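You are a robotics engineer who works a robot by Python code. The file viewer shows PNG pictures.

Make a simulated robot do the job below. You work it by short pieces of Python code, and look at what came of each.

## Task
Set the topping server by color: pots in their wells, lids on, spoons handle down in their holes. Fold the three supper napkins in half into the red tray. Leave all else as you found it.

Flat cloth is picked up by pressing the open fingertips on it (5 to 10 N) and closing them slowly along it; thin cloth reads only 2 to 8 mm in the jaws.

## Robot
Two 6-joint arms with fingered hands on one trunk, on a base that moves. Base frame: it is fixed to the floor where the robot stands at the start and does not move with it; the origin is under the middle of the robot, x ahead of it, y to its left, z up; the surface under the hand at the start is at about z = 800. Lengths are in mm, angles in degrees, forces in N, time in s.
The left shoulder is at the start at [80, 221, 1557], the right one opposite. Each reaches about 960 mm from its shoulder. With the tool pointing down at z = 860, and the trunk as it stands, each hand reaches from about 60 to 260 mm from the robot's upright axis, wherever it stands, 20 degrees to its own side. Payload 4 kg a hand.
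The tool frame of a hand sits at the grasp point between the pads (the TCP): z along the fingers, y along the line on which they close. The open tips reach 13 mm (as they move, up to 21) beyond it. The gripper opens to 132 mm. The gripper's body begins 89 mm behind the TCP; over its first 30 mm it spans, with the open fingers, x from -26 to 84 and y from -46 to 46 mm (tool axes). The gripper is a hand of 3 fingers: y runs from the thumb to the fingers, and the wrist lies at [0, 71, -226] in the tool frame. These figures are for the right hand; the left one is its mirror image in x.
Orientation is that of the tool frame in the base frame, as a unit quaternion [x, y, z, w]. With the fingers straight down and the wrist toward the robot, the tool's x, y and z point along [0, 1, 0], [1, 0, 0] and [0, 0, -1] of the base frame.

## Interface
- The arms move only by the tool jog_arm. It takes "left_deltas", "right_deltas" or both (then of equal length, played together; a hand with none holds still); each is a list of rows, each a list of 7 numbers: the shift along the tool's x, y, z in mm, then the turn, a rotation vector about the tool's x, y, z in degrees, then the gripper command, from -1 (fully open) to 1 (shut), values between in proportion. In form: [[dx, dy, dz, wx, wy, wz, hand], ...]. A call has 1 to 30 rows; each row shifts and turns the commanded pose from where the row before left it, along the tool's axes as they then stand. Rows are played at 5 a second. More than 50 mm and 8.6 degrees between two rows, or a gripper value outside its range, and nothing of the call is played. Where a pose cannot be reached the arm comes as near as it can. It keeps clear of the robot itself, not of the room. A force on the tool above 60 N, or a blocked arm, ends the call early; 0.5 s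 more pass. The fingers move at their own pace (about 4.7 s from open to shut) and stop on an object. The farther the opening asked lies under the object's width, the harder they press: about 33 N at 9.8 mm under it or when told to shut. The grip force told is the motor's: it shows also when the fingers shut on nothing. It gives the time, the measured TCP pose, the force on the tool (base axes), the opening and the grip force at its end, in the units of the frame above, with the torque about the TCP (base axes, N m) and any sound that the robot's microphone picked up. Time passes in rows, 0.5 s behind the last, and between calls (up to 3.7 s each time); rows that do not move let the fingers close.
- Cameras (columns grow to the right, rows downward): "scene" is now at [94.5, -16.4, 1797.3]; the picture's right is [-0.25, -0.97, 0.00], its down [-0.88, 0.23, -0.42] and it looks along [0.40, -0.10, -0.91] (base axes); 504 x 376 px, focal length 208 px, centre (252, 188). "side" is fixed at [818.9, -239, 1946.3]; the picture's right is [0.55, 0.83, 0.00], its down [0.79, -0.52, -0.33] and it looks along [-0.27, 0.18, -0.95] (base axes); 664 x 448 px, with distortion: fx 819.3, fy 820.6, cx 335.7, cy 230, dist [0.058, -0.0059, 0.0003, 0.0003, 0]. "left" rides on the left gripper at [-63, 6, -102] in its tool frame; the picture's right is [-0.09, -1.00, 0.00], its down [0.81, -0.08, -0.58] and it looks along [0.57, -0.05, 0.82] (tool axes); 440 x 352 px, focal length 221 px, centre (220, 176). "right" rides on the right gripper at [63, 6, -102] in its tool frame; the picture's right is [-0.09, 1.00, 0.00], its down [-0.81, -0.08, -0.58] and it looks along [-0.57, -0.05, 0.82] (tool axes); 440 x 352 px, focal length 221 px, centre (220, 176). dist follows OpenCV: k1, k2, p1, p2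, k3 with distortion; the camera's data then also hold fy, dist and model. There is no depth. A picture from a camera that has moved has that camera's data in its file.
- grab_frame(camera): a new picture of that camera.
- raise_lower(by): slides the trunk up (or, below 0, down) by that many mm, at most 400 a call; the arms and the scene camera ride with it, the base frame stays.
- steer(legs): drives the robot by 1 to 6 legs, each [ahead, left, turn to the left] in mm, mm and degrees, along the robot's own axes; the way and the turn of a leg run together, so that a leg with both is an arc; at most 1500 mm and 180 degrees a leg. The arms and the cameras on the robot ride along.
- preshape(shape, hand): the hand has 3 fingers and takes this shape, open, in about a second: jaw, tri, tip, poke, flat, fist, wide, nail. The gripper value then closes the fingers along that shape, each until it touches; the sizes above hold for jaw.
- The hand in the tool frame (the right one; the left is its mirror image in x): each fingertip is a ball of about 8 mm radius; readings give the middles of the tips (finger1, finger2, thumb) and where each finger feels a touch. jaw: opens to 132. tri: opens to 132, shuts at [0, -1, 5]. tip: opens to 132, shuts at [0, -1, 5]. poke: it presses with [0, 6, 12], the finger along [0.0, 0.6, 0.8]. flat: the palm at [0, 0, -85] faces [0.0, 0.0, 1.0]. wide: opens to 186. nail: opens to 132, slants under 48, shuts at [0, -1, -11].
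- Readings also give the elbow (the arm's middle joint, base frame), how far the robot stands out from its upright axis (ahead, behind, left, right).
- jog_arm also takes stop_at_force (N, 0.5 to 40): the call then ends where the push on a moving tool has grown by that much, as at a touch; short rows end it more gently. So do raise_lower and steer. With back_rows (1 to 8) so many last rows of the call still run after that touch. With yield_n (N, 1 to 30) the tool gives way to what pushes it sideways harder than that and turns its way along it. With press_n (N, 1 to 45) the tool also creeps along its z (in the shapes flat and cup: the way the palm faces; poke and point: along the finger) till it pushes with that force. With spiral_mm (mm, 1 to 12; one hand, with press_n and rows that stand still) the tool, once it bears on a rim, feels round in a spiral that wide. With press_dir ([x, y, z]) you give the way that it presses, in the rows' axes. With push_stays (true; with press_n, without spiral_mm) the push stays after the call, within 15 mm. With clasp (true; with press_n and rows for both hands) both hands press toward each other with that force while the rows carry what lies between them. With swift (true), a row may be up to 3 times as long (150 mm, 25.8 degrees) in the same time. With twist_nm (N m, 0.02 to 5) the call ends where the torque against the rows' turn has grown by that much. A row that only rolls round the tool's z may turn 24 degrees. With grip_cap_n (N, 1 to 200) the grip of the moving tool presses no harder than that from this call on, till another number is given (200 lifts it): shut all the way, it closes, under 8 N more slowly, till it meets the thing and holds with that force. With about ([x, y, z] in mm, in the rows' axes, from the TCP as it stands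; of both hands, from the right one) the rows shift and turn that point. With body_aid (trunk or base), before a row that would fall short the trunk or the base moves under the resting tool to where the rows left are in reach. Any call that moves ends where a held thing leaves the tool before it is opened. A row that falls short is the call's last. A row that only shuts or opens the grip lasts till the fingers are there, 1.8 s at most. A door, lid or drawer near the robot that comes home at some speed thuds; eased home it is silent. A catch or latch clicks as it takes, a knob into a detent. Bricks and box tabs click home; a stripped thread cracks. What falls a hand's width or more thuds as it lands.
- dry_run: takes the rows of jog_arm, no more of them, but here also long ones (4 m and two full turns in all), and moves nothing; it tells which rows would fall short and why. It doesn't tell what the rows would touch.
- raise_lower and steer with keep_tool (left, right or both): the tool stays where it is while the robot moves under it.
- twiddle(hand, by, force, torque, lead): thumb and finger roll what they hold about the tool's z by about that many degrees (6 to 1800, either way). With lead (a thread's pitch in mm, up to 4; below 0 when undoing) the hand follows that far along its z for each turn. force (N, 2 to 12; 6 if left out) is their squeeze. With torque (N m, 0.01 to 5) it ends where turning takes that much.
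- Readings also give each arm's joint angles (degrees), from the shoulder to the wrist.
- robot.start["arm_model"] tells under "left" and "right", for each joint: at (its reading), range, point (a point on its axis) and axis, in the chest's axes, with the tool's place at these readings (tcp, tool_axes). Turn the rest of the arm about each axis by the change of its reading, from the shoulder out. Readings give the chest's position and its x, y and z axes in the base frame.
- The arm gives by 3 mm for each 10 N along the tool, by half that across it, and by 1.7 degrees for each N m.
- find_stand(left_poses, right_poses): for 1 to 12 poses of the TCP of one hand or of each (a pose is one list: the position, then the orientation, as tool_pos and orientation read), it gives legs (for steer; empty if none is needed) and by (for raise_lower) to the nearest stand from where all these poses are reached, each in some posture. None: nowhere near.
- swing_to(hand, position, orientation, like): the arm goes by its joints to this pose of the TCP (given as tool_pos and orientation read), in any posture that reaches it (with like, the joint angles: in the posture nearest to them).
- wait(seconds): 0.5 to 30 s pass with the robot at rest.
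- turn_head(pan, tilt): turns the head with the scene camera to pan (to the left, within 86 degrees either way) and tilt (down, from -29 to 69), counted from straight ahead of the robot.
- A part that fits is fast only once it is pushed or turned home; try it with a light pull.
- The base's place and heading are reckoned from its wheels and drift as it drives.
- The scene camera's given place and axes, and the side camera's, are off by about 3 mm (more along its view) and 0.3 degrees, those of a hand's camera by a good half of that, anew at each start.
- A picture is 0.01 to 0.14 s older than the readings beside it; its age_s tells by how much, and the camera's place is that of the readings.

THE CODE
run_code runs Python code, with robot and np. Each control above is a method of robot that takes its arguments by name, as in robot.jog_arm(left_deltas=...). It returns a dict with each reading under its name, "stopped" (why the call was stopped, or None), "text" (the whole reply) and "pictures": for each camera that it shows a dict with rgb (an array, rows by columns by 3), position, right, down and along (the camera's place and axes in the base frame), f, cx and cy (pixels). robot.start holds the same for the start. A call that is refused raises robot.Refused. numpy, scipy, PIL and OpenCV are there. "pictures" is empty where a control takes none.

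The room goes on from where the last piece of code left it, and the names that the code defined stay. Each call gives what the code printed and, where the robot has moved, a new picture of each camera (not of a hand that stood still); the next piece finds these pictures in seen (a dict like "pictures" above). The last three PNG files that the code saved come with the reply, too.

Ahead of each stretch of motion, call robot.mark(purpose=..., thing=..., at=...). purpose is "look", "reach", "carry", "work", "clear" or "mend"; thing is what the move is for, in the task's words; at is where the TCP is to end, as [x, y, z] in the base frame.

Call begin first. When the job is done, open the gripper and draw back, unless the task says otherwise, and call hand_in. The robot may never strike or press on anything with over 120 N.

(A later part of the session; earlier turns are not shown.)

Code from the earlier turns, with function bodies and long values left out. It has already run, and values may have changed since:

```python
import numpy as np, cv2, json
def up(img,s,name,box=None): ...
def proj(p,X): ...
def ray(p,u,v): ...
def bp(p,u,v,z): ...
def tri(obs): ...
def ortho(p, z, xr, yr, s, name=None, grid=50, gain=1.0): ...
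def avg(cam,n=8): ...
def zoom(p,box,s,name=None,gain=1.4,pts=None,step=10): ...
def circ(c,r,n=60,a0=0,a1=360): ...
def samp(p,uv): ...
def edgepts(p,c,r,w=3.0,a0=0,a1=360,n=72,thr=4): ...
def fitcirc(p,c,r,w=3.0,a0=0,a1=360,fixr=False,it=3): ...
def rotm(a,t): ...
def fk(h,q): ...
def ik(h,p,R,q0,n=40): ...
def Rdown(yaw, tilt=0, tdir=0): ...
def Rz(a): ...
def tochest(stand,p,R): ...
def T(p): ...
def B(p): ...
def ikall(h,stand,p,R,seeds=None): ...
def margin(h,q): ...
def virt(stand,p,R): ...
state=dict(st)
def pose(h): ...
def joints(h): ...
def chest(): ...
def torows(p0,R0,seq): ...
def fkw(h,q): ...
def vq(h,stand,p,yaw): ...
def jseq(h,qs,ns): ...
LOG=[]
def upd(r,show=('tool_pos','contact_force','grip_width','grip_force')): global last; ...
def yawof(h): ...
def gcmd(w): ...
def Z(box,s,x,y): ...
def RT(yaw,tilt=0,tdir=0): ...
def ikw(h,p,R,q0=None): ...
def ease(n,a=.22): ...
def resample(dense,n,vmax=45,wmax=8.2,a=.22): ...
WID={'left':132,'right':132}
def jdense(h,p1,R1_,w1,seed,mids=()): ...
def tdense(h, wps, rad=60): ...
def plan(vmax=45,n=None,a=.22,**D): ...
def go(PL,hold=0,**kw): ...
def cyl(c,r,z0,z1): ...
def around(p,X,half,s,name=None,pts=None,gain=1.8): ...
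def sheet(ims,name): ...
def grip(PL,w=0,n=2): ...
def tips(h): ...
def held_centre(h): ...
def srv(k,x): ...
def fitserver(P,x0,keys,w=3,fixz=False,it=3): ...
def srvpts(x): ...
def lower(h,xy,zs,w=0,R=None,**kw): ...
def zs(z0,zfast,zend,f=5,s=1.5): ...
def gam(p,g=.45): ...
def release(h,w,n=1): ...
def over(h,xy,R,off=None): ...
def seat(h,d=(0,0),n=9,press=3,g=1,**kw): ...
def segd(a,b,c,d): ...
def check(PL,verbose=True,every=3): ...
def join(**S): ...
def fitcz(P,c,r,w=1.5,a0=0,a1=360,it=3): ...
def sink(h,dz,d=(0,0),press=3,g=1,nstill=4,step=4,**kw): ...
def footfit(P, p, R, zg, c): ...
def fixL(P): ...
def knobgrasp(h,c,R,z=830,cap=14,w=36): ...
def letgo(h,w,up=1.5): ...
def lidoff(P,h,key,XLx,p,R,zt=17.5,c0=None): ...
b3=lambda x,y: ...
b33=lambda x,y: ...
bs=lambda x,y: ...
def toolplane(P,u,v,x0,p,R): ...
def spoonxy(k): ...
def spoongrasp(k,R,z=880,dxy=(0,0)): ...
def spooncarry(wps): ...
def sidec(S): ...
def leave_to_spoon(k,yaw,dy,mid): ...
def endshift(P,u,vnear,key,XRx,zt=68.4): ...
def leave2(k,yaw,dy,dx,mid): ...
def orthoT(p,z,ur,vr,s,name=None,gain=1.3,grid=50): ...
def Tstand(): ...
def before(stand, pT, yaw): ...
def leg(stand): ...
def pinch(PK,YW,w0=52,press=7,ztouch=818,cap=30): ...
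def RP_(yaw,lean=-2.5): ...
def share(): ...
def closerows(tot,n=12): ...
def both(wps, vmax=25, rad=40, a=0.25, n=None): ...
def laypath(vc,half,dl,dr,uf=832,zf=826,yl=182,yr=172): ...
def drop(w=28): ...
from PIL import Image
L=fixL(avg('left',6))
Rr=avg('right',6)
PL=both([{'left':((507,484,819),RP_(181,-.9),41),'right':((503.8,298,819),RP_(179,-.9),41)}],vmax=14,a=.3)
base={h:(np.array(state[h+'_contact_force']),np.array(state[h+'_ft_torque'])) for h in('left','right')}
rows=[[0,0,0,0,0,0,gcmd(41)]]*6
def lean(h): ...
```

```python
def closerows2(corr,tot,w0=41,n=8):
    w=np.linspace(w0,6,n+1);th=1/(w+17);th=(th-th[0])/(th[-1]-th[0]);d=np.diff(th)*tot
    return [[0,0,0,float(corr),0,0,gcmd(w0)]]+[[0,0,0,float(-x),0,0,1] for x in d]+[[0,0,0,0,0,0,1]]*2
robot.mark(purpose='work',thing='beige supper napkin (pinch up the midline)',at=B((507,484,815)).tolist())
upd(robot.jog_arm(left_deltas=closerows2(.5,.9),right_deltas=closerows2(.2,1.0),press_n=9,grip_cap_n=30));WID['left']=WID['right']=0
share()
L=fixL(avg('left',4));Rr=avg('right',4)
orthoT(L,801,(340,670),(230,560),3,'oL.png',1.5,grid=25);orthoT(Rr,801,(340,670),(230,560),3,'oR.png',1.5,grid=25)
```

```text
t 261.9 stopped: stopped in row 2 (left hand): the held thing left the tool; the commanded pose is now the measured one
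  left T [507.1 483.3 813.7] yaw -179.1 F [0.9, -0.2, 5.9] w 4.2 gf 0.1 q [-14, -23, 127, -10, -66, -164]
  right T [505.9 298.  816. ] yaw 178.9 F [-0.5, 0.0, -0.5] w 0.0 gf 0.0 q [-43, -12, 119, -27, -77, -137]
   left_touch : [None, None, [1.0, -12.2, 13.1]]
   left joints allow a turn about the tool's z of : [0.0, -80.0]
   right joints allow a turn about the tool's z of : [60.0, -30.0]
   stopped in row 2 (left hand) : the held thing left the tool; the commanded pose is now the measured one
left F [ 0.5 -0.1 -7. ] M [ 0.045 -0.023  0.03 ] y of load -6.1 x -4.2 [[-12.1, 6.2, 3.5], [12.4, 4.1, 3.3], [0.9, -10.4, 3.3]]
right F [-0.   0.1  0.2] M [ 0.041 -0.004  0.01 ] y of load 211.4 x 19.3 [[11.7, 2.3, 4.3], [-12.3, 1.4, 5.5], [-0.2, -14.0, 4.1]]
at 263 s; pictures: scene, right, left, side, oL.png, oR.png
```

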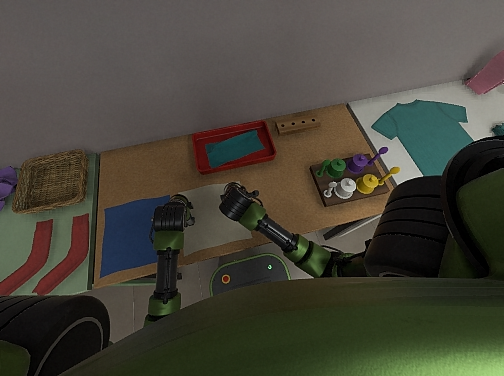

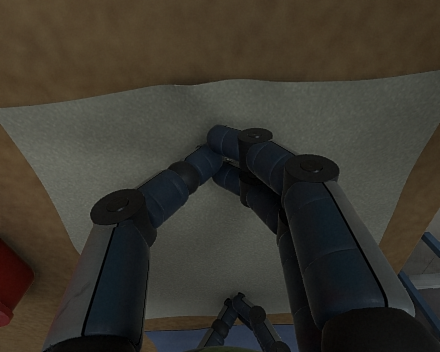

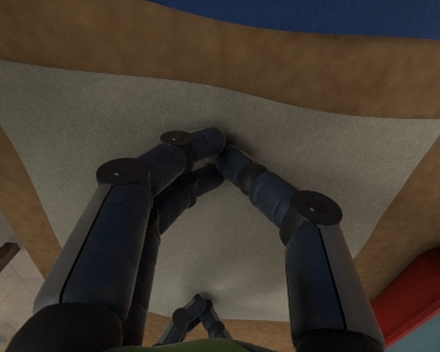

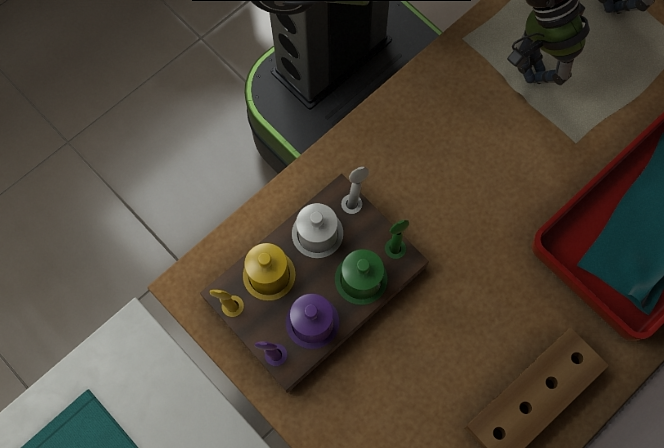

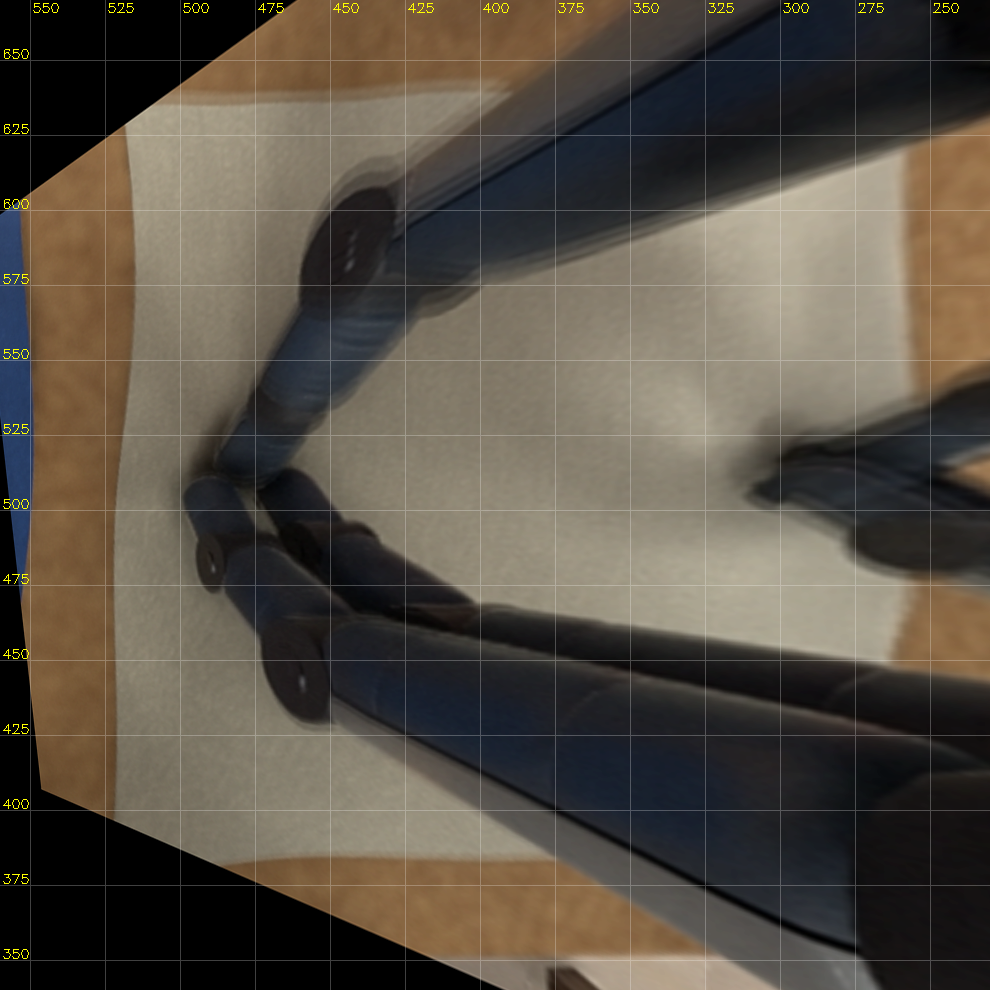

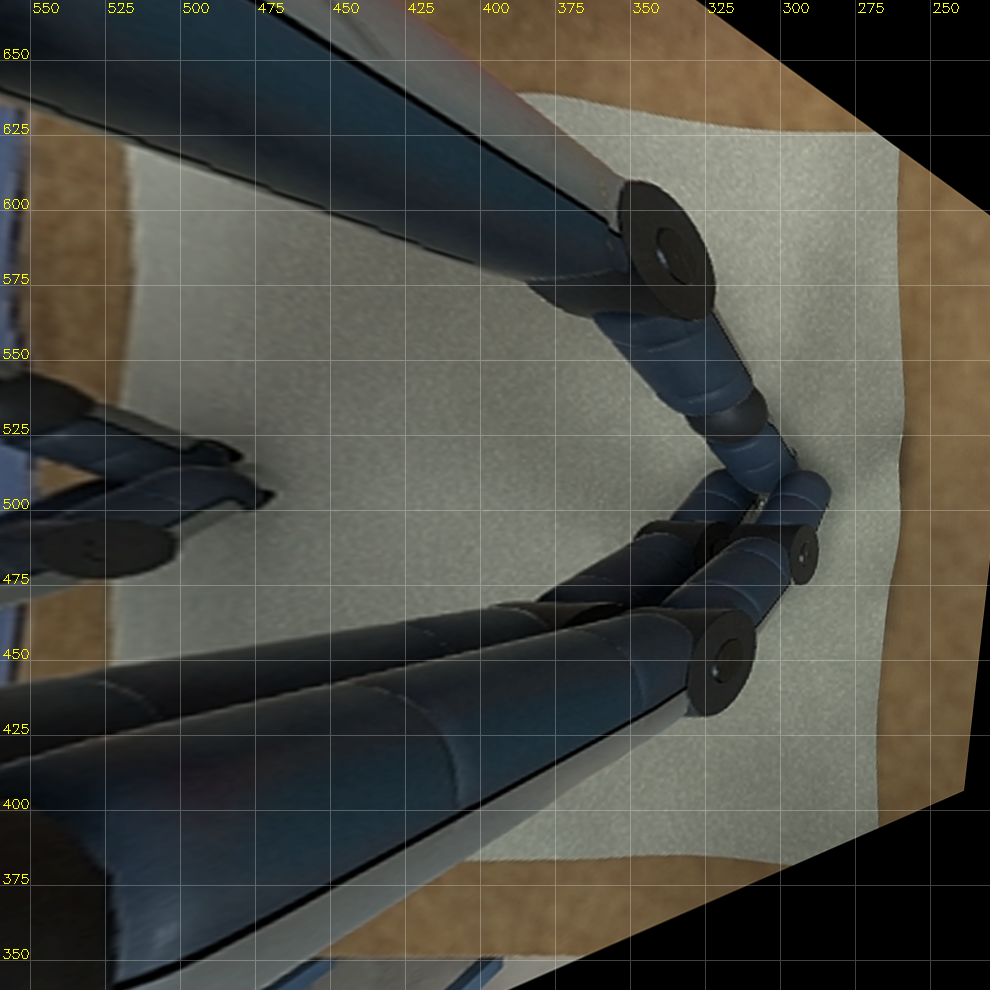

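```python
for r in LOG[-22:]:
    if 'left_tool_pos' in r or 'right_tool_pos' in r:
        print(r.get('time'),r.get('stopped'))
        for h in('left','right'):
            if h+'_tool_pos' in r: print('   ',h[0],T(r[h+'_tool_pos']).round(1),'F',r.get(h+'_contact_force'),'w',r.get(h+'_grip_width'),'gf',r.get(h+'_grip_force'),r.get(h+'_fingertips'),'touch',r.get(h+'_touch'))
print(LOG[-1]['text'])
L=fixL(avg('left',4));Rr=avg('right',4);S=avg('side',4)
zoom(S,(450,0,664,160),5,'z.png',1.3)
W_=Image.new('RGB',(1760,704))
for i,P in enumerate((L,Rr)): W_.paste(Image.fromarray(np.clip(P['rgb']*1.6,0,255).astype(np.uint8)).resize((880,704),Image.LANCZOS),(880*i,0))
W_.save('h.png')
```

```text
218.0 None
    l [614.6 243.1 949.8] F [0.0, 0.8, -0.7] w 50.5 gf 0.0 [[-12.3, 33.6, 4.8], [12.2, 33.7, 4.5], [0.5, -34.5, 3.6]] touch None
    r [582.3  56.1 949.1] F [-0.5, -0.2, -0.4] w 51.9 gf 0.1 [[11.5, 32.8, 4.9], [-11.9, 34.1, 4.1], [0.3, -35.6, 3.9]] touch None
219.7 None
    l [591.3 197.6 950.1] F [1.3, 1.1, -0.5] w 51.1 gf 0.0 [[-12.3, 33.6, 4.8], [12.2, 33.7, 4.5], [0.3, -35.1, 4.3]] touch None
    r [590.8   8.6 949.1] F [-0.2, -0.1, -0.8] w 51.9 gf 0.0 [[11.5, 32.8, 4.9], [-11.9, 34.1, 4.1], [0.3, -35.6, 3.9]] touch None
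220.2 None
    l [591.4 199.  950.1] F [0.4, 1.5, -1.0] w 51.1 gf 0.0 [[-12.3, 33.6, 4.8], [12.2, 33.7, 4.5], [0.3, -35.1, 4.3]] touch None
    r [591.   10.  949.2] F [-0.4, -0.6, -0.6] w 51.9 gf 0.1 [[11.5, 32.8, 4.9], [-11.9, 34.1, 4.1], [0.3, -35.6, 3.9]] touch None
222.4 None
    l [509.7 193.2 865.9] F [0.0, 0.8, -0.5] w 51.2 gf 0.0 [[-12.3, 33.6, 4.8], [12.2, 33.7, 4.5], [0.3, -35.1, 4.3]] touch None
    r [505.5   6.1 866.2] F [-0.3, 0.0, -0.3] w 51.9 gf 0.0 [[11.5, 32.8, 4.9], [-11.9, 34.1, 4.1], [0.3, -35.6, 3.9]] touch None
223.8 None
    l [509.4 192.7 817.9] F [0.3, 0.6, -0.7] w 51.2 gf 0.1 [[-12.3, 33.6, 4.8], [12.2, 33.7, 4.5], [0.3, -35.1, 4.3]] touch None
    r [505.7   6.5 818.5] F [-0.2, 0.0, -0.2] w 51.9 gf 0.1 [[11.5, 32.8, 4.9], [-11.9, 34.1, 4.1], [0.3, -35.6, 3.9]] touch None
225.9 stopped in row 7 (right hand): the held thing left the tool; the commanded pose is now the measured one
    l [508.  192.5 814.7] F [2.0, 0.8, 3.7] w 40.5 gf 0.1 [[-12.0, 28.5, 5.4], [11.9, 28.0, 5.0], [0.4, -29.0, 3.8]] touch None
    r [504.6   6.4 814.4] F [-0.2, -0.2, 4.8] w 40.5 gf 0.0 [[11.5, 28.5, 4.9], [-10.9, 29.1, 5.3], [-0.4, -27.4, 3.6]] touch None
227.3 stopped in row 1 (right hand): the held thing left the tool; the commanded pose is now the measured one
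    l [508.2 192.2 814.7] F [1.4, 1.0, 3.7] w 37.4 gf 0.1 [[-11.8, 26.0, 4.9], [12.5, 26.9, 5.5], [-0.5, -27.5, 4.3]] touch None
    r [505.    6.2 814.3] F [2.0, 0.0, 5.3] w 38.1 gf 0.1 [[11.5, 27.2, 5.2], [-12.1, 25.7, 5.2], [-0.4, -27.4, 3.6]] touch None
228.5 None
    l [512.2 192.2 820.9] F [0.9, 0.4, -0.3] w 60.1 gf 0.0 [[-12.5, 37.9, 6.2], [11.9, 38.6, 5.2], [-0.7, -38.6, 4.0]] touch None
    r [508.1   6.1 820.3] F [-0.7, -0.2, -0.4] w 60.3 gf 0.0 [[12.1, 38.0, 5.4], [-11.7, 38.4, 4.7], [0.1, -38.5, 3.9]] touch None
230.5 None
    l [512.7 192.1 815.9] F [0.4, 1.5, 8.4] w 59.6 gf 0.1 [[-12.5, 37.9, 6.2], [11.9, 38.6, 5.2], [-0.7, -38.6, 4.0]] touch None
    r [513.5   6.5 815.2] F [-3.8, -2.4, 9.9] w 59.1 gf 0.1 [[12.1, 38.0, 5.4], [-11.7, 38.4, 4.7], [-0.9, -37.8, 4.1]] touch [None, None, [-1.2, -41.2, 14.3]]
232.2 None
    l [512.3 192.2 814.8] F [-0.3, 1.7, 9.9] w 59.6 gf 0.0 [[-11.8, 38.4, 4.7], [11.9, 38.6, 5.2], [-0.7, -38.6, 4.0]] touch None
    r [512.5   6.5 814. ] F [-3.4, -1.5, 9.5] w 56.6 gf 0.1 [[12.3, 36.5, 5.3], [-11.7, 38.4, 4.7], [-0.4, -35.8, 4.4]] touch [None, None, [-2.1, -39.5, 14.2]]
238.3 None
    l [512.9 192.4 813. ] F [0.0, 1.8, 7.6] w 11.3 gf 29.7 [[-12.3, -3.8, 1.5], [11.9, 0.1, 1.0], [0.1, -13.9, 0.6]] touch None
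    r [514.    6.2 811.5] F [-0.5, -1.7, 9.6] w 12.6 gf 30.1 [[11.4, 7.2, 2.1], [-11.6, 9.5, 1.6], [-0.3, -3.0, -2.9]] touch None
239.9 None
    l [513.1 192.3 846.8] F [1.0, 0.1, -1.4] w 9.9 gf 30.3 [[-12.1, -6.0, 2.1], [12.0, -2.1, 1.8], [0.1, -13.9, 0.6]] touch None
    r [514.4   6.7 845.6] F [-0.2, 0.5, -0.9] w 8.5 gf 30.2 [[12.4, 7.3, 3.7], [-11.7, 8.6, 3.6], [-0.2, -2.8, -1.7]] touch None
242.2 None
    l [526.1 192.1 950.7] F [0.9, -0.1, -0.9] w 9.9 gf 29.8 [[-12.1, -6.0, 2.1], [12.0, -2.1, 1.8], [0.1, -13.9, 0.6]] touch None
    r [535.1   5.8 949.7] F [-0.5, 0.1, -1.0] w 8.5 gf 30.3 [[12.4, 7.3, 3.7], [-11.7, 8.6, 3.6], [-0.2, -2.8, -1.7]] touch None
244.6 None
    l [521.9 374.2 949.8] F [1.7, -0.3, -1.4] w 9.9 gf 30.1 [[-12.1, -6.0, 2.1], [12.0, -2.1, 1.8], [0.1, -13.9, 0.6]] touch None
    r [531.3 187.7 949.7] F [-0.5, 0.6, -0.8] w 8.5 gf 29.9 [[12.4, 7.3, 3.7], [-11.7, 8.6, 3.6], [-0.2, -2.8, -1.7]] touch None
245.7 None
    l [522.1 372.9 949.8] F [1.3, -0.7, -1.4] w 9.9 gf 30.2 [[-12.1, -6.0, 2.1], [12.0, -2.1, 1.8], [0.1, -13.9, 0.6]] touch None
    r [531.3 186.4 949.4] F [-0.4, 0.7, -0.4] w 8.5 gf 30.5 [[12.4, 7.3, 3.7], [-11.7, 8.6, 3.6], [-0.2, -2.8, -1.7]] touch None
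250.4 None
    l [819.6 341.6 826.5] F [0.9, -0.7, 0.7] w 6.4 gf 29.7 [[-12.1, -6.0, 2.1], [11.8, -2.6, 2.0], [-0.5, -13.8, 0.9]] touch None
    r [829.7 155.4 826.7] F [-0.7, 0.7, 0.7] w 8.5 gf 30.4 [[12.4, 7.3, 3.7], [-11.7, 8.6, 3.6], [-0.2, -2.8, -1.7]] touch None
251.6 None
    l [819.6 341.7 826.4] F [0.9, 0.1, -0.2] w 29.1 gf 0.1 [[-12.2, 22.3, 4.2], [12.3, 21.9, 4.9], [-0.1, -23.1, 3.6]] touch None
    r [829.7 155.1 826.3] F [-0.5, 0.1, 0.1] w 28.6 gf 0.0 [[11.6, 22.5, 5.8], [-11.6, 21.7, 5.3], [0.1, -22.8, 3.2]] touch None
253.4 None
    l [775.4 351.8 924.6] F [1.9, 0.5, -1.2] w 45.4 gf 0.1 [[-12.3, 31.0, 5.1], [11.8, 30.6, 5.0], [0.0, -31.5, 4.1]] touch None
    r [780.4 165.6 924.8] F [0.1, 0.0, -0.6] w 45.5 gf 0.1 [[11.7, 30.9, 5.1], [-11.9, 31.3, 5.4], [-0.6, -32.1, 3.8]] touch None
256.4 None
    l [505.1 480.5 860.1] F [1.1, 0.2, -0.9] w 41.9 gf 0.1 [[-12.2, 28.0, 5.4], [11.7, 28.9, 4.8], [0.3, -30.6, 4.5]] touch None
    r [504.3 295.5 860.6] F [0.1, 0.2, -0.3] w 41.6 gf 0.0 [[12.7, 28.7, 4.9], [-11.6, 28.5, 5.1], [0.5, -30.3, 4.0]] touch None
257.8 None
    l [506.8 483.7 819.6] F [0.6, 0.3, -1.1] w 41.9 gf 0.1 [[-12.2, 28.0, 5.4], [11.7, 28.9, 4.8], [0.3, -30.6, 4.5]] touch None
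    r [503.6 297.6 819.4] F [-0.4, 0.0, -0.3] w 41.6 gf 0.0 [[12.7, 28.7, 4.9], [-11.6, 28.5, 5.1], [0.5, -30.3, 4.0]] touch None
259.5 None
    l [507.3 483.6 815. ] F [0.1, 1.0, 7.6] w 40.7 gf 0.2 [[-12.2, 28.0, 5.4], [11.8, 28.0, 5.4], [0.0, -29.1, 4.6]] touch None
    r [503.3 298.2 814.3] F [-0.2, -1.8, 10.1] w 42.1 gf 0.1 [[12.7, 28.7, 4.9], [-11.6, 28.5, 5.1], [0.5, -30.3, 4.0]] touch [None, None, [1.3, -31.5, 13.9]]
261.9 stopped in row 2 (left hand): the held thing left the tool; the commanded pose is now the measured one
    l [507.1 483.3 813.7] F [0.9, -0.2, 5.9] w 4.2 gf 0.1 [[-12.1, 6.2, 3.5], [12.4, 4.1, 3.3], [0.9, -10.4, 3.3]] touch [None, None, [1.0, -12.2, 13.1]]
    r [505.9 298.  816. ] F [-0.5, 0.0, -0.5] w 0.0 gf 0.0 [[11.7, 2.3, 4.3], [-12.3, 1.4, 5.5], [-0.2, -14.0, 4.1]] touch None
time: 261.9
left_tool_pos: [420.4, 560.4, 813.7]
left_orientation: [0.768, -0.64, -0.003, 0.003]
left_contact_force: [0.9, -0.2, 5.9]
left_ft_torque: [0.02, 0.04, 0.02]
left_grip_width: 4.2
left_grip_force: 0.1
left_shape: tip
left_fingertips: [[-12.1, 6.2, 3.5], [12.4, 4.1, 3.3], [0.9, -10.4, 3.3]]
left_touch: [-, -, [1.0, -12.2, 13.1]]
left_joint angles: [-14.0, -23.1, 0.0, 127.0, -10.4, -65.7, -164.2]
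left_elbow: [12.0, 573.0, 995.0]
right_tool_pos: [449.8, 377.4, 816.0]
right_orientation: [0.757, -0.653, -0.002, 0.0]
right_contact_force: [-0.5, 0.0, -0.5]
right_ft_torque: [0.0, -0.1, 0.0]
right_grip_width: 0.0
right_grip_force: 0.0
right_shape: jaw
right_fingertips: [[11.7, 2.3, 4.3], [-12.3, 1.4, 5.5], [-0.2, -14.0, 4.1]]
right_joint angles: [-42.8, -11.8, 0.0, 118.6, -27.0, -77.3, -136.9]
right_elbow: [174.0, 98.0, 980.0]
left joints allow a turn about the tool's z of: [0.0, -80.0]
right joints allow a turn about the tool's z of: [60.0, -30.0]
trunk travel left (down, up): [-607.0, 233.0]
robot x, y, heading: [79.5, 332.6, 9.9]
stands out: [430.0, 290.0, 310.0, 320.0]
chest position: [82.8, 333.8, 1354.4]
chest axes: [[0.986, 0.1666, -0.0004], [-0.1666, 0.986, 0.0], [0.0004, 0.0, 1.0]]
head pan, tilt: [-14.4, 65.2]
stopped in row 2 (left hand): the held thing left the tool; the commanded pose is now the measured one
at 263 s; pictures: z.png, h.png
```

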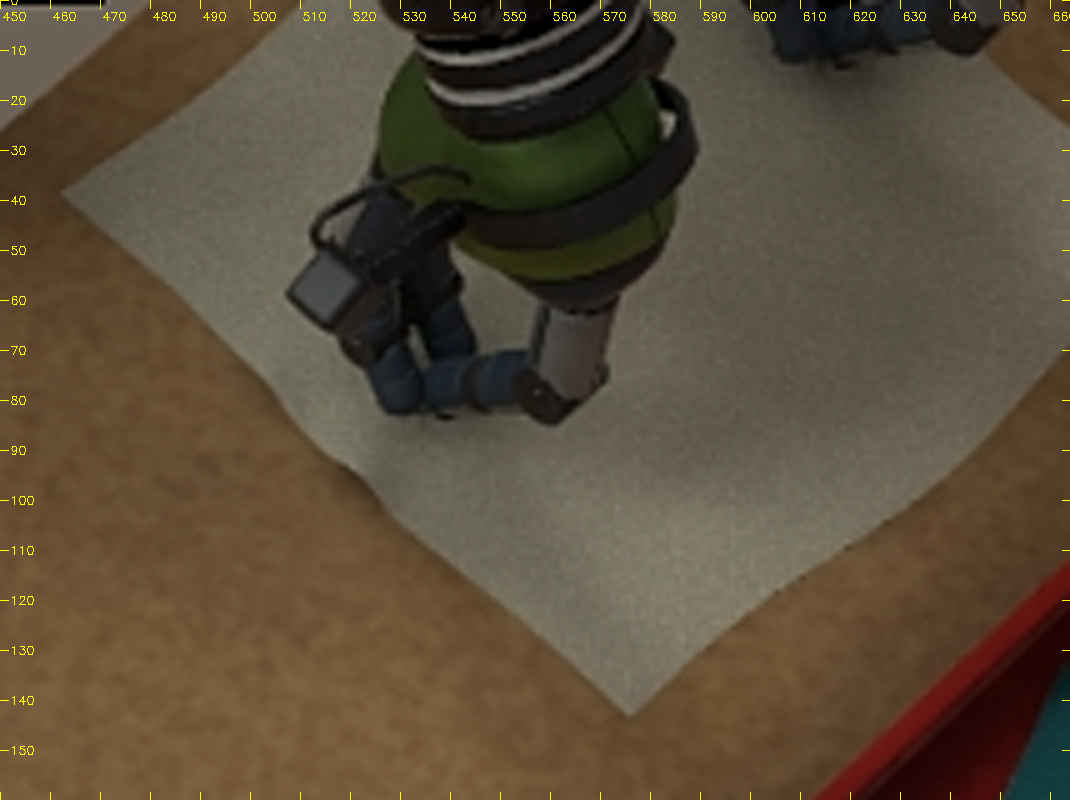

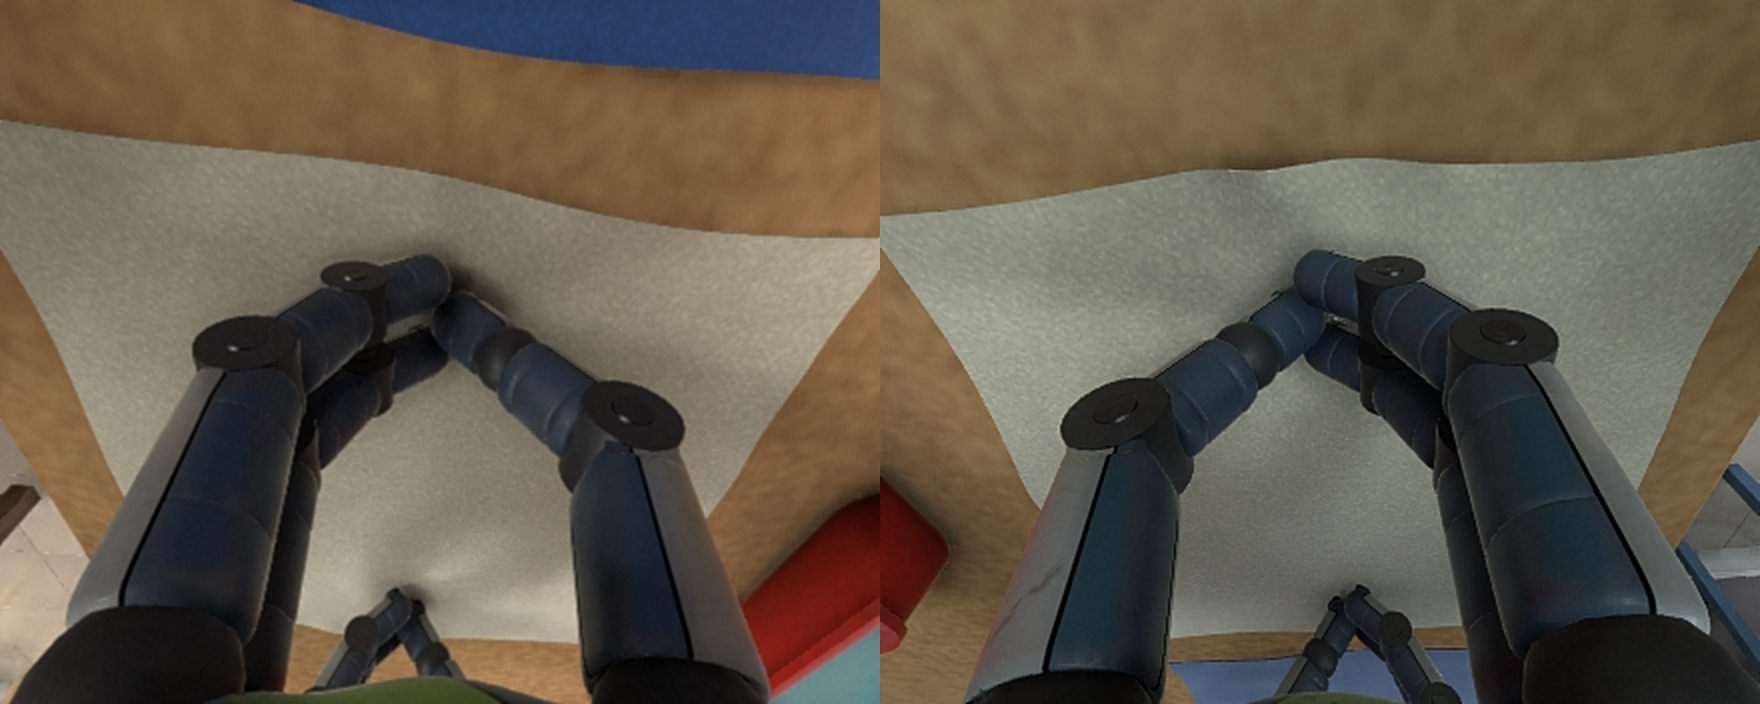

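```python
robot.mark(purpose='mend',thing='beige supper napkin (grip anew, wider)',at=B((507.5,484,821)).tolist())
PL={h:[(B((u,v,z)),RP_(y,l),gcmd(w)) for z,w in((818.5,0),(821,20),(821.5,62),(821.5,62))] for h,(u,v,y,l) in {'left':(507.5,484,181,-.2),'right':(503.8,298,179,-.5)}.items()}
go(PL)
L=fixL(avg('left',4));Rr=avg('right',4)
orthoT(L,801,(340,670),(230,560),3,'oL.png',1.5,grid=25);orthoT(Rr,801,(340,670),(230,560),3,'oR.png',1.5,grid=25)
print(state['left_fingertips'],state['right_fingertips'],lean('left'),lean('right'))
```

```text
t 264.4 stopped: None
  left T [506.9 484.9 818.7] yaw -179.1 F [1.4, 0.6, -0.9] w 61.3 gf 0.1 q [-14, -23, 128, -10, -67, -165]
  right T [504.4 298.3 820.7] yaw 178.9 F [-0.2, 0.1, -0.7] w 61.3 gf 0.1 q [-43, -12, 119, -27, -78, -137]
   left joints allow a turn about the tool's z of : [0.0, -80.0]
   right joints allow a turn about the tool's z of : [60.0, -30.0]
[[-11.5, 38.8, 4.4], [13.0, 39.0, 4.9], [0.0, -40.2, 3.5]] [[12.1, 38.6, 4.4], [-11.8, 38.7, 5.9], [0.4, -40.2, 4.3]] (0.72, -0.15) (0.31, -0.19)
at 264 s; pictures: scene, right, left, side, oL.png, oR.png
```

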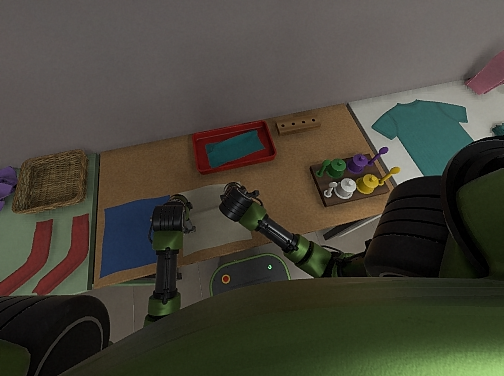

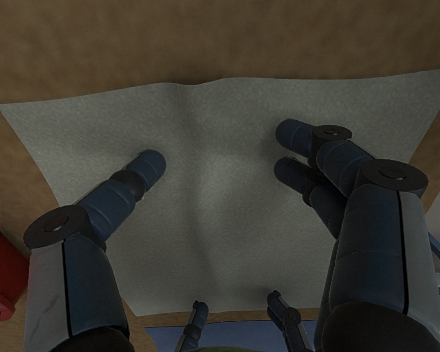

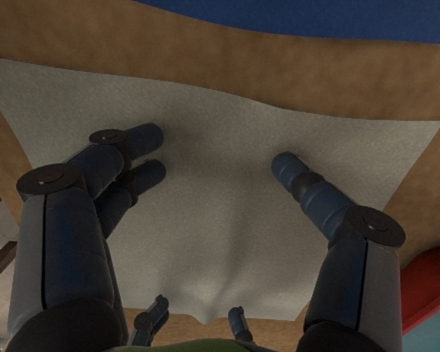

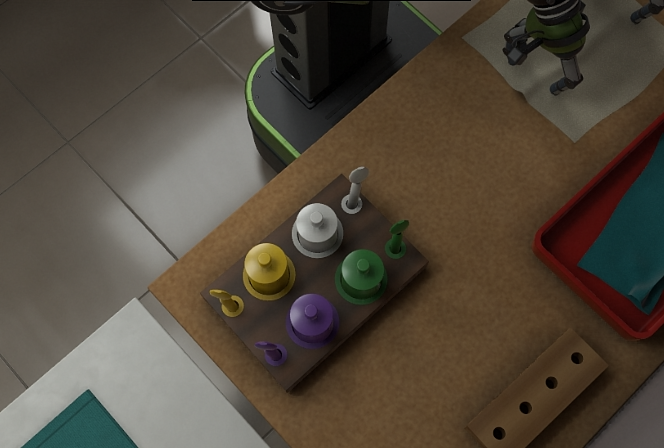

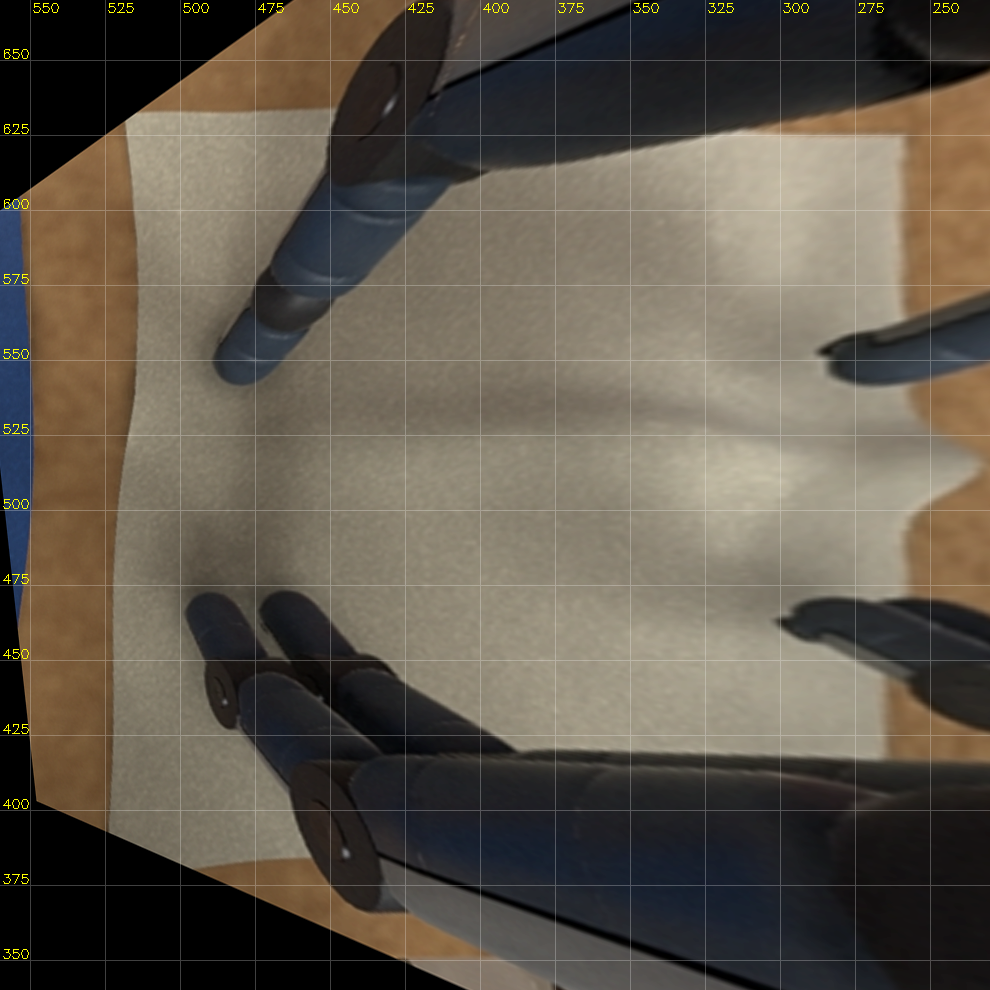

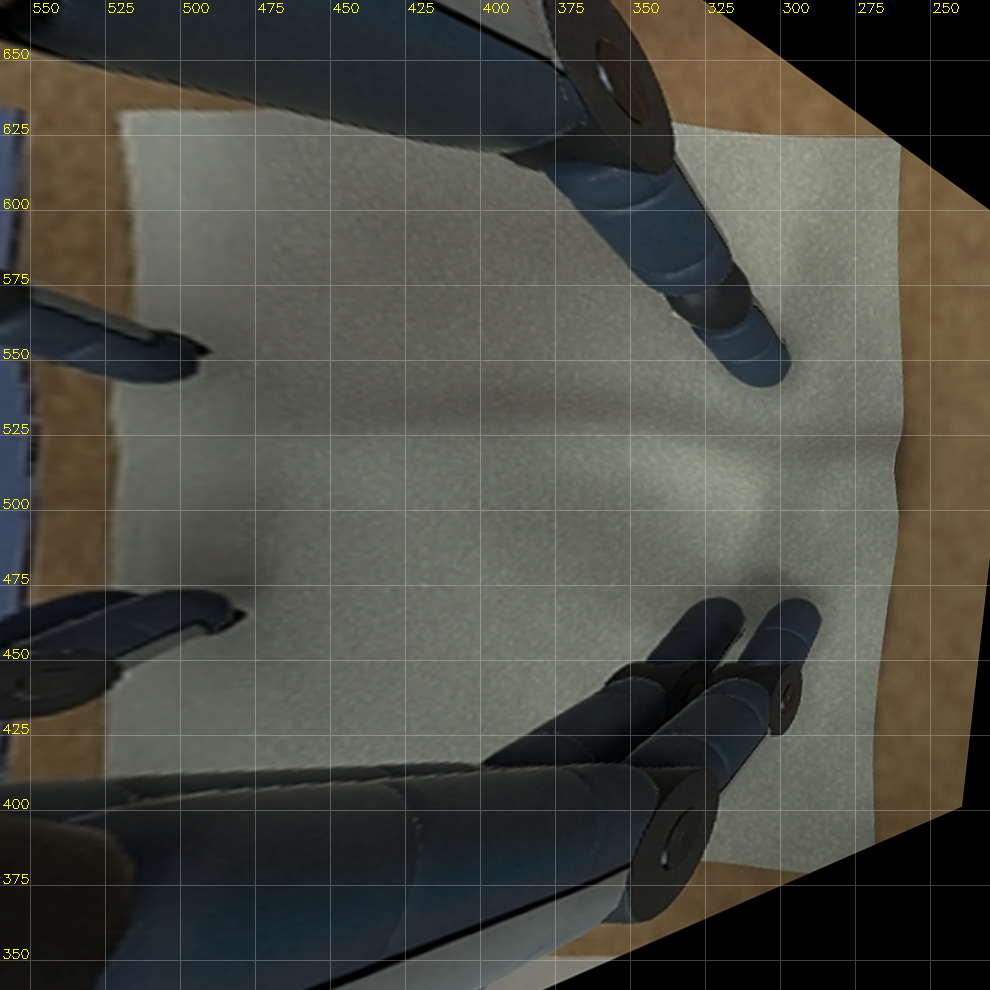

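```python
base={h:(np.array(state[h+'_contact_force']),np.array(state[h+'_ft_torque'])) for h in('left','right')}
robot.mark(purpose='work',thing='beige supper napkin (pinch up the midline)',at=B((506.5,484,815)).tolist())
PL={h:[(B((u,v,z)),RP_(y,l),gcmd(62)) for z in (zz,817,817,817,817,817)] for h,(u,v,zz,y,l) in {'left':(506.5,484.5,818,181,-.3),'right':(501.8,298,819,179,-.5)}.items()}
go(PL,press_n=9);share();print(lean('left'),lean('right'))
```

```text
t 266.3 stopped: None
  left T [506.5 484.2 814.9] yaw -179.1 F [0.2, 2.7, 9.9] w 61.3 gf 0.0 q [-14, -23, 127, -10, -65, -164]
  right T [501.5 298.  814.3] yaw 178.9 F [-0.5, -0.1, 10.1] w 61.6 gf 0.0 q [-43, -12, 118, -27, -78, -136]
   left_mean force : [0.5, 2.55, 10.57]
   right_mean force : [-0.39, -0.34, 10.81]
   right_touch : [None, None, [-0.3, -42.9, 14.5]]
   left joints allow a turn about the tool's z of : [0.0, -80.0]
   right joints allow a turn about the tool's z of : [60.0, -30.0]
left F [ -2.3   0.8 -10.8] M [ 0.055 -0.02   0.03 ] y of load -6.0 x 0.9 [[-11.9, 38.7, 4.4], [13.0, 39.0, 4.9], [-0.3, -40.5, 5.0]]
right F [  0.1   0.4 -10.8] M [ 0.051 -0.003 -0.   ] y of load -5.2 x -0.4 [[12.1, 38.6, 4.4], [-11.8, 38.7, 5.9], [0.4, -40.2, 4.3]]
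(-0.01, -0.16) (0.48, -0.04)
at 266 s; pictures: scene, right, left, side
```

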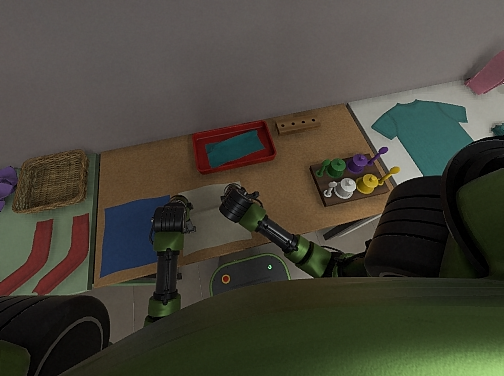

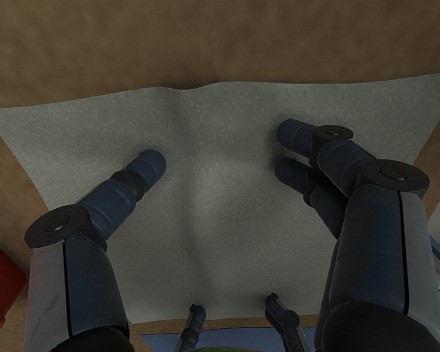

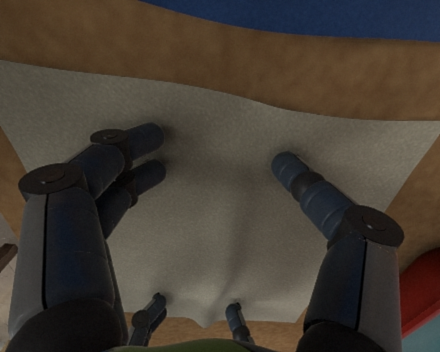

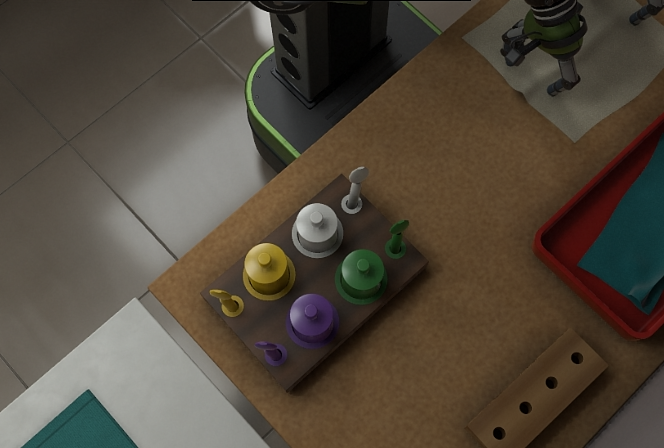

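```python
rows=[[0,0,0,-.05,0,0,1]]*4
upd(robot.jog_arm(left_deltas=rows,right_deltas=rows,press_n=9,grip_cap_n=30));WID['left']=WID['right']=0
share()
L=fixL(avg('left',4));Rr=avg('right',4)
orthoT(L,801,(340,670),(230,560),3,'oL.png',1.5,grid=25);orthoT(Rr,801,(340,670),(230,560),3,'oR.png',1.5,grid=25)
```

```text
t 269.3 stopped: stopped in row 1 (left hand): the held thing left the tool; the commanded pose is now the measured one
  left T [506.3 483.9 813.6] yaw -178.9 F [-0.4, 0.9, 9.7] w 0.0 gf 0.0 q [-14, -24, 127, -10, -65, -164]
  right T [502.1 298.5 811.2] yaw 179.0 F [-2.1, 0.6, 3.1] w 10.8 gf 29.8 q [-43, -12, 118, -27, -77, -136]
   left_touch : [None, None, [-1.0, -4.2, 11.7]]
   left joints allow a turn about the tool's z of : [0.0, -80.0]
   right joints allow a turn about the tool's z of : [60.0, -30.0]
   stopped in row 1 (left hand) : the held thing left the tool; the commanded pose is now the measured one
left F [ -0.6   1.7 -10.6] M [ 0.047 -0.032 -0.01 ] y of load -6.5 x -2.2 [[-11.5, 4.9, 3.5], [12.1, 6.6, 3.8], [-0.4, -5.1, 3.1]]
right F [-0.8  1.8 -3.8] M [ 0.003 -0.02  -0.01 ] y of load -7.1 x -2.5 [[12.5, 6.3, 2.2], [-12.1, 5.0, 2.2], [-0.3, -3.6, -1.6]]
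at 270 s; pictures: scene, right, left, side, oL.png, oR.png
```

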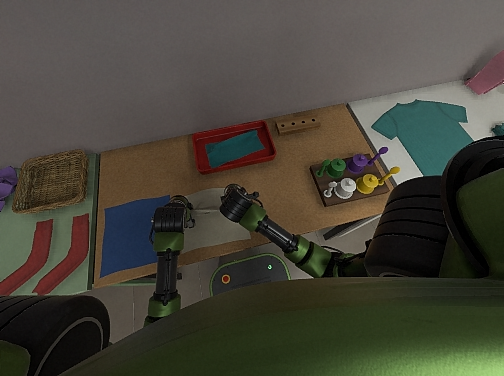

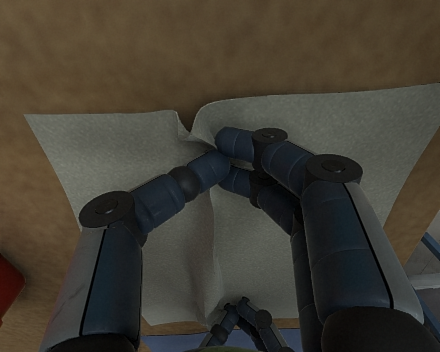

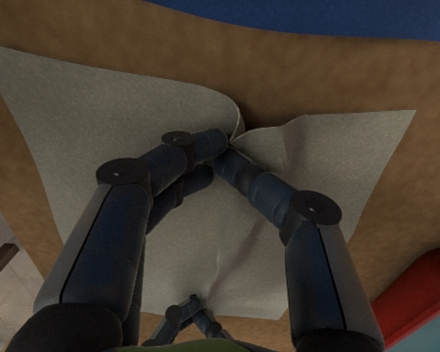

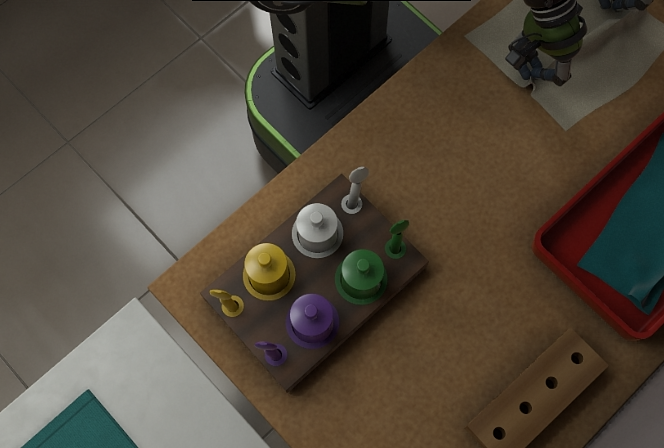

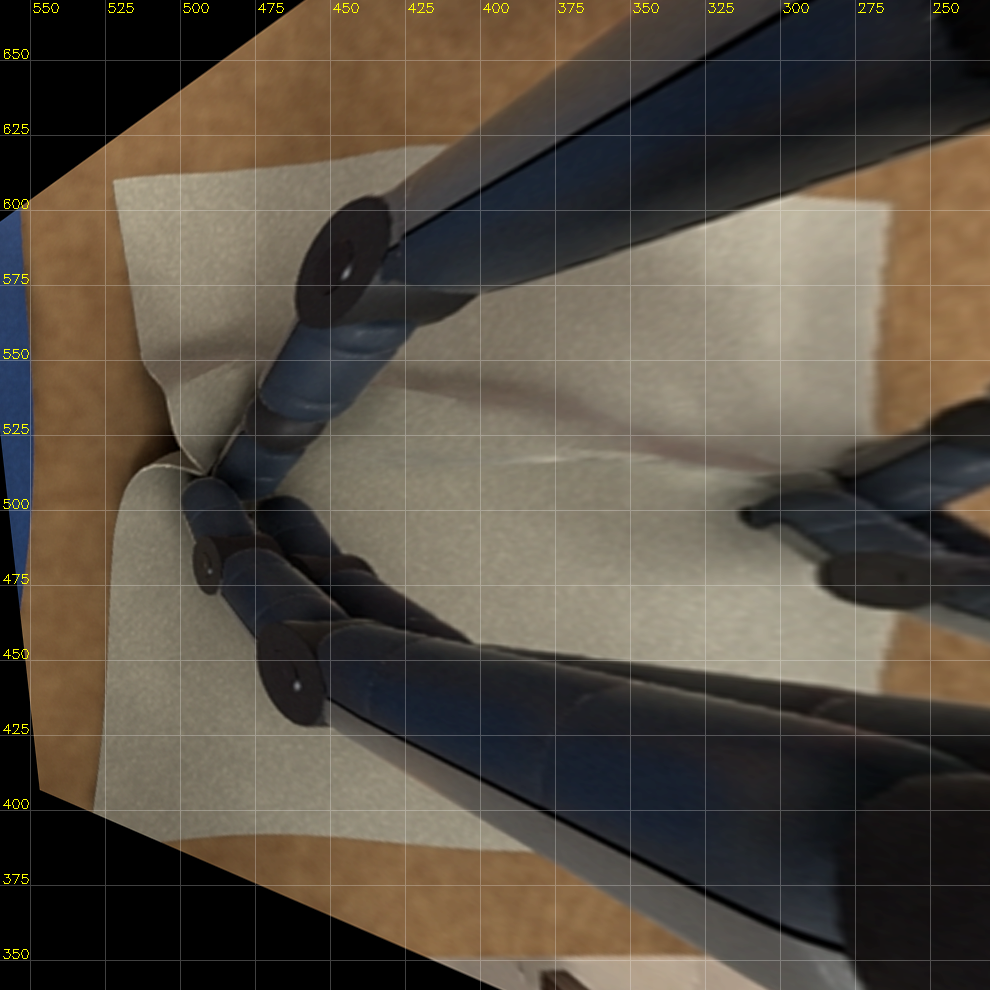

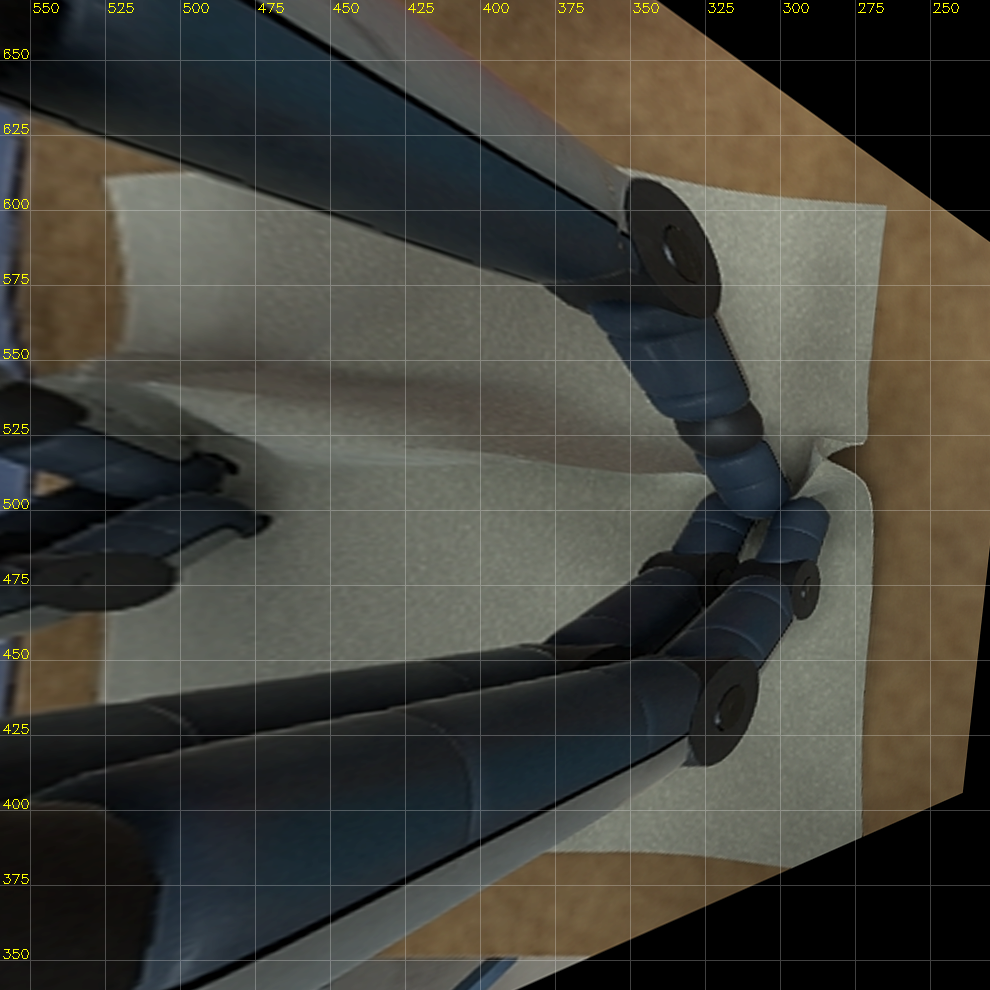

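```python
L=fixL(avg('left',8));Rr=avg('right',8);S=avg('side',8)
zoom(L,(150,70,350,230),6,'zl.png',1.8);zoom(Rr,(110,70,310,230),6,'zr.png',1.8);zoom(S,(450,0,664,160),5,'z.png',1.5)
```

```text
at 270 s; pictures: zl.png, zr.png, z.png
```

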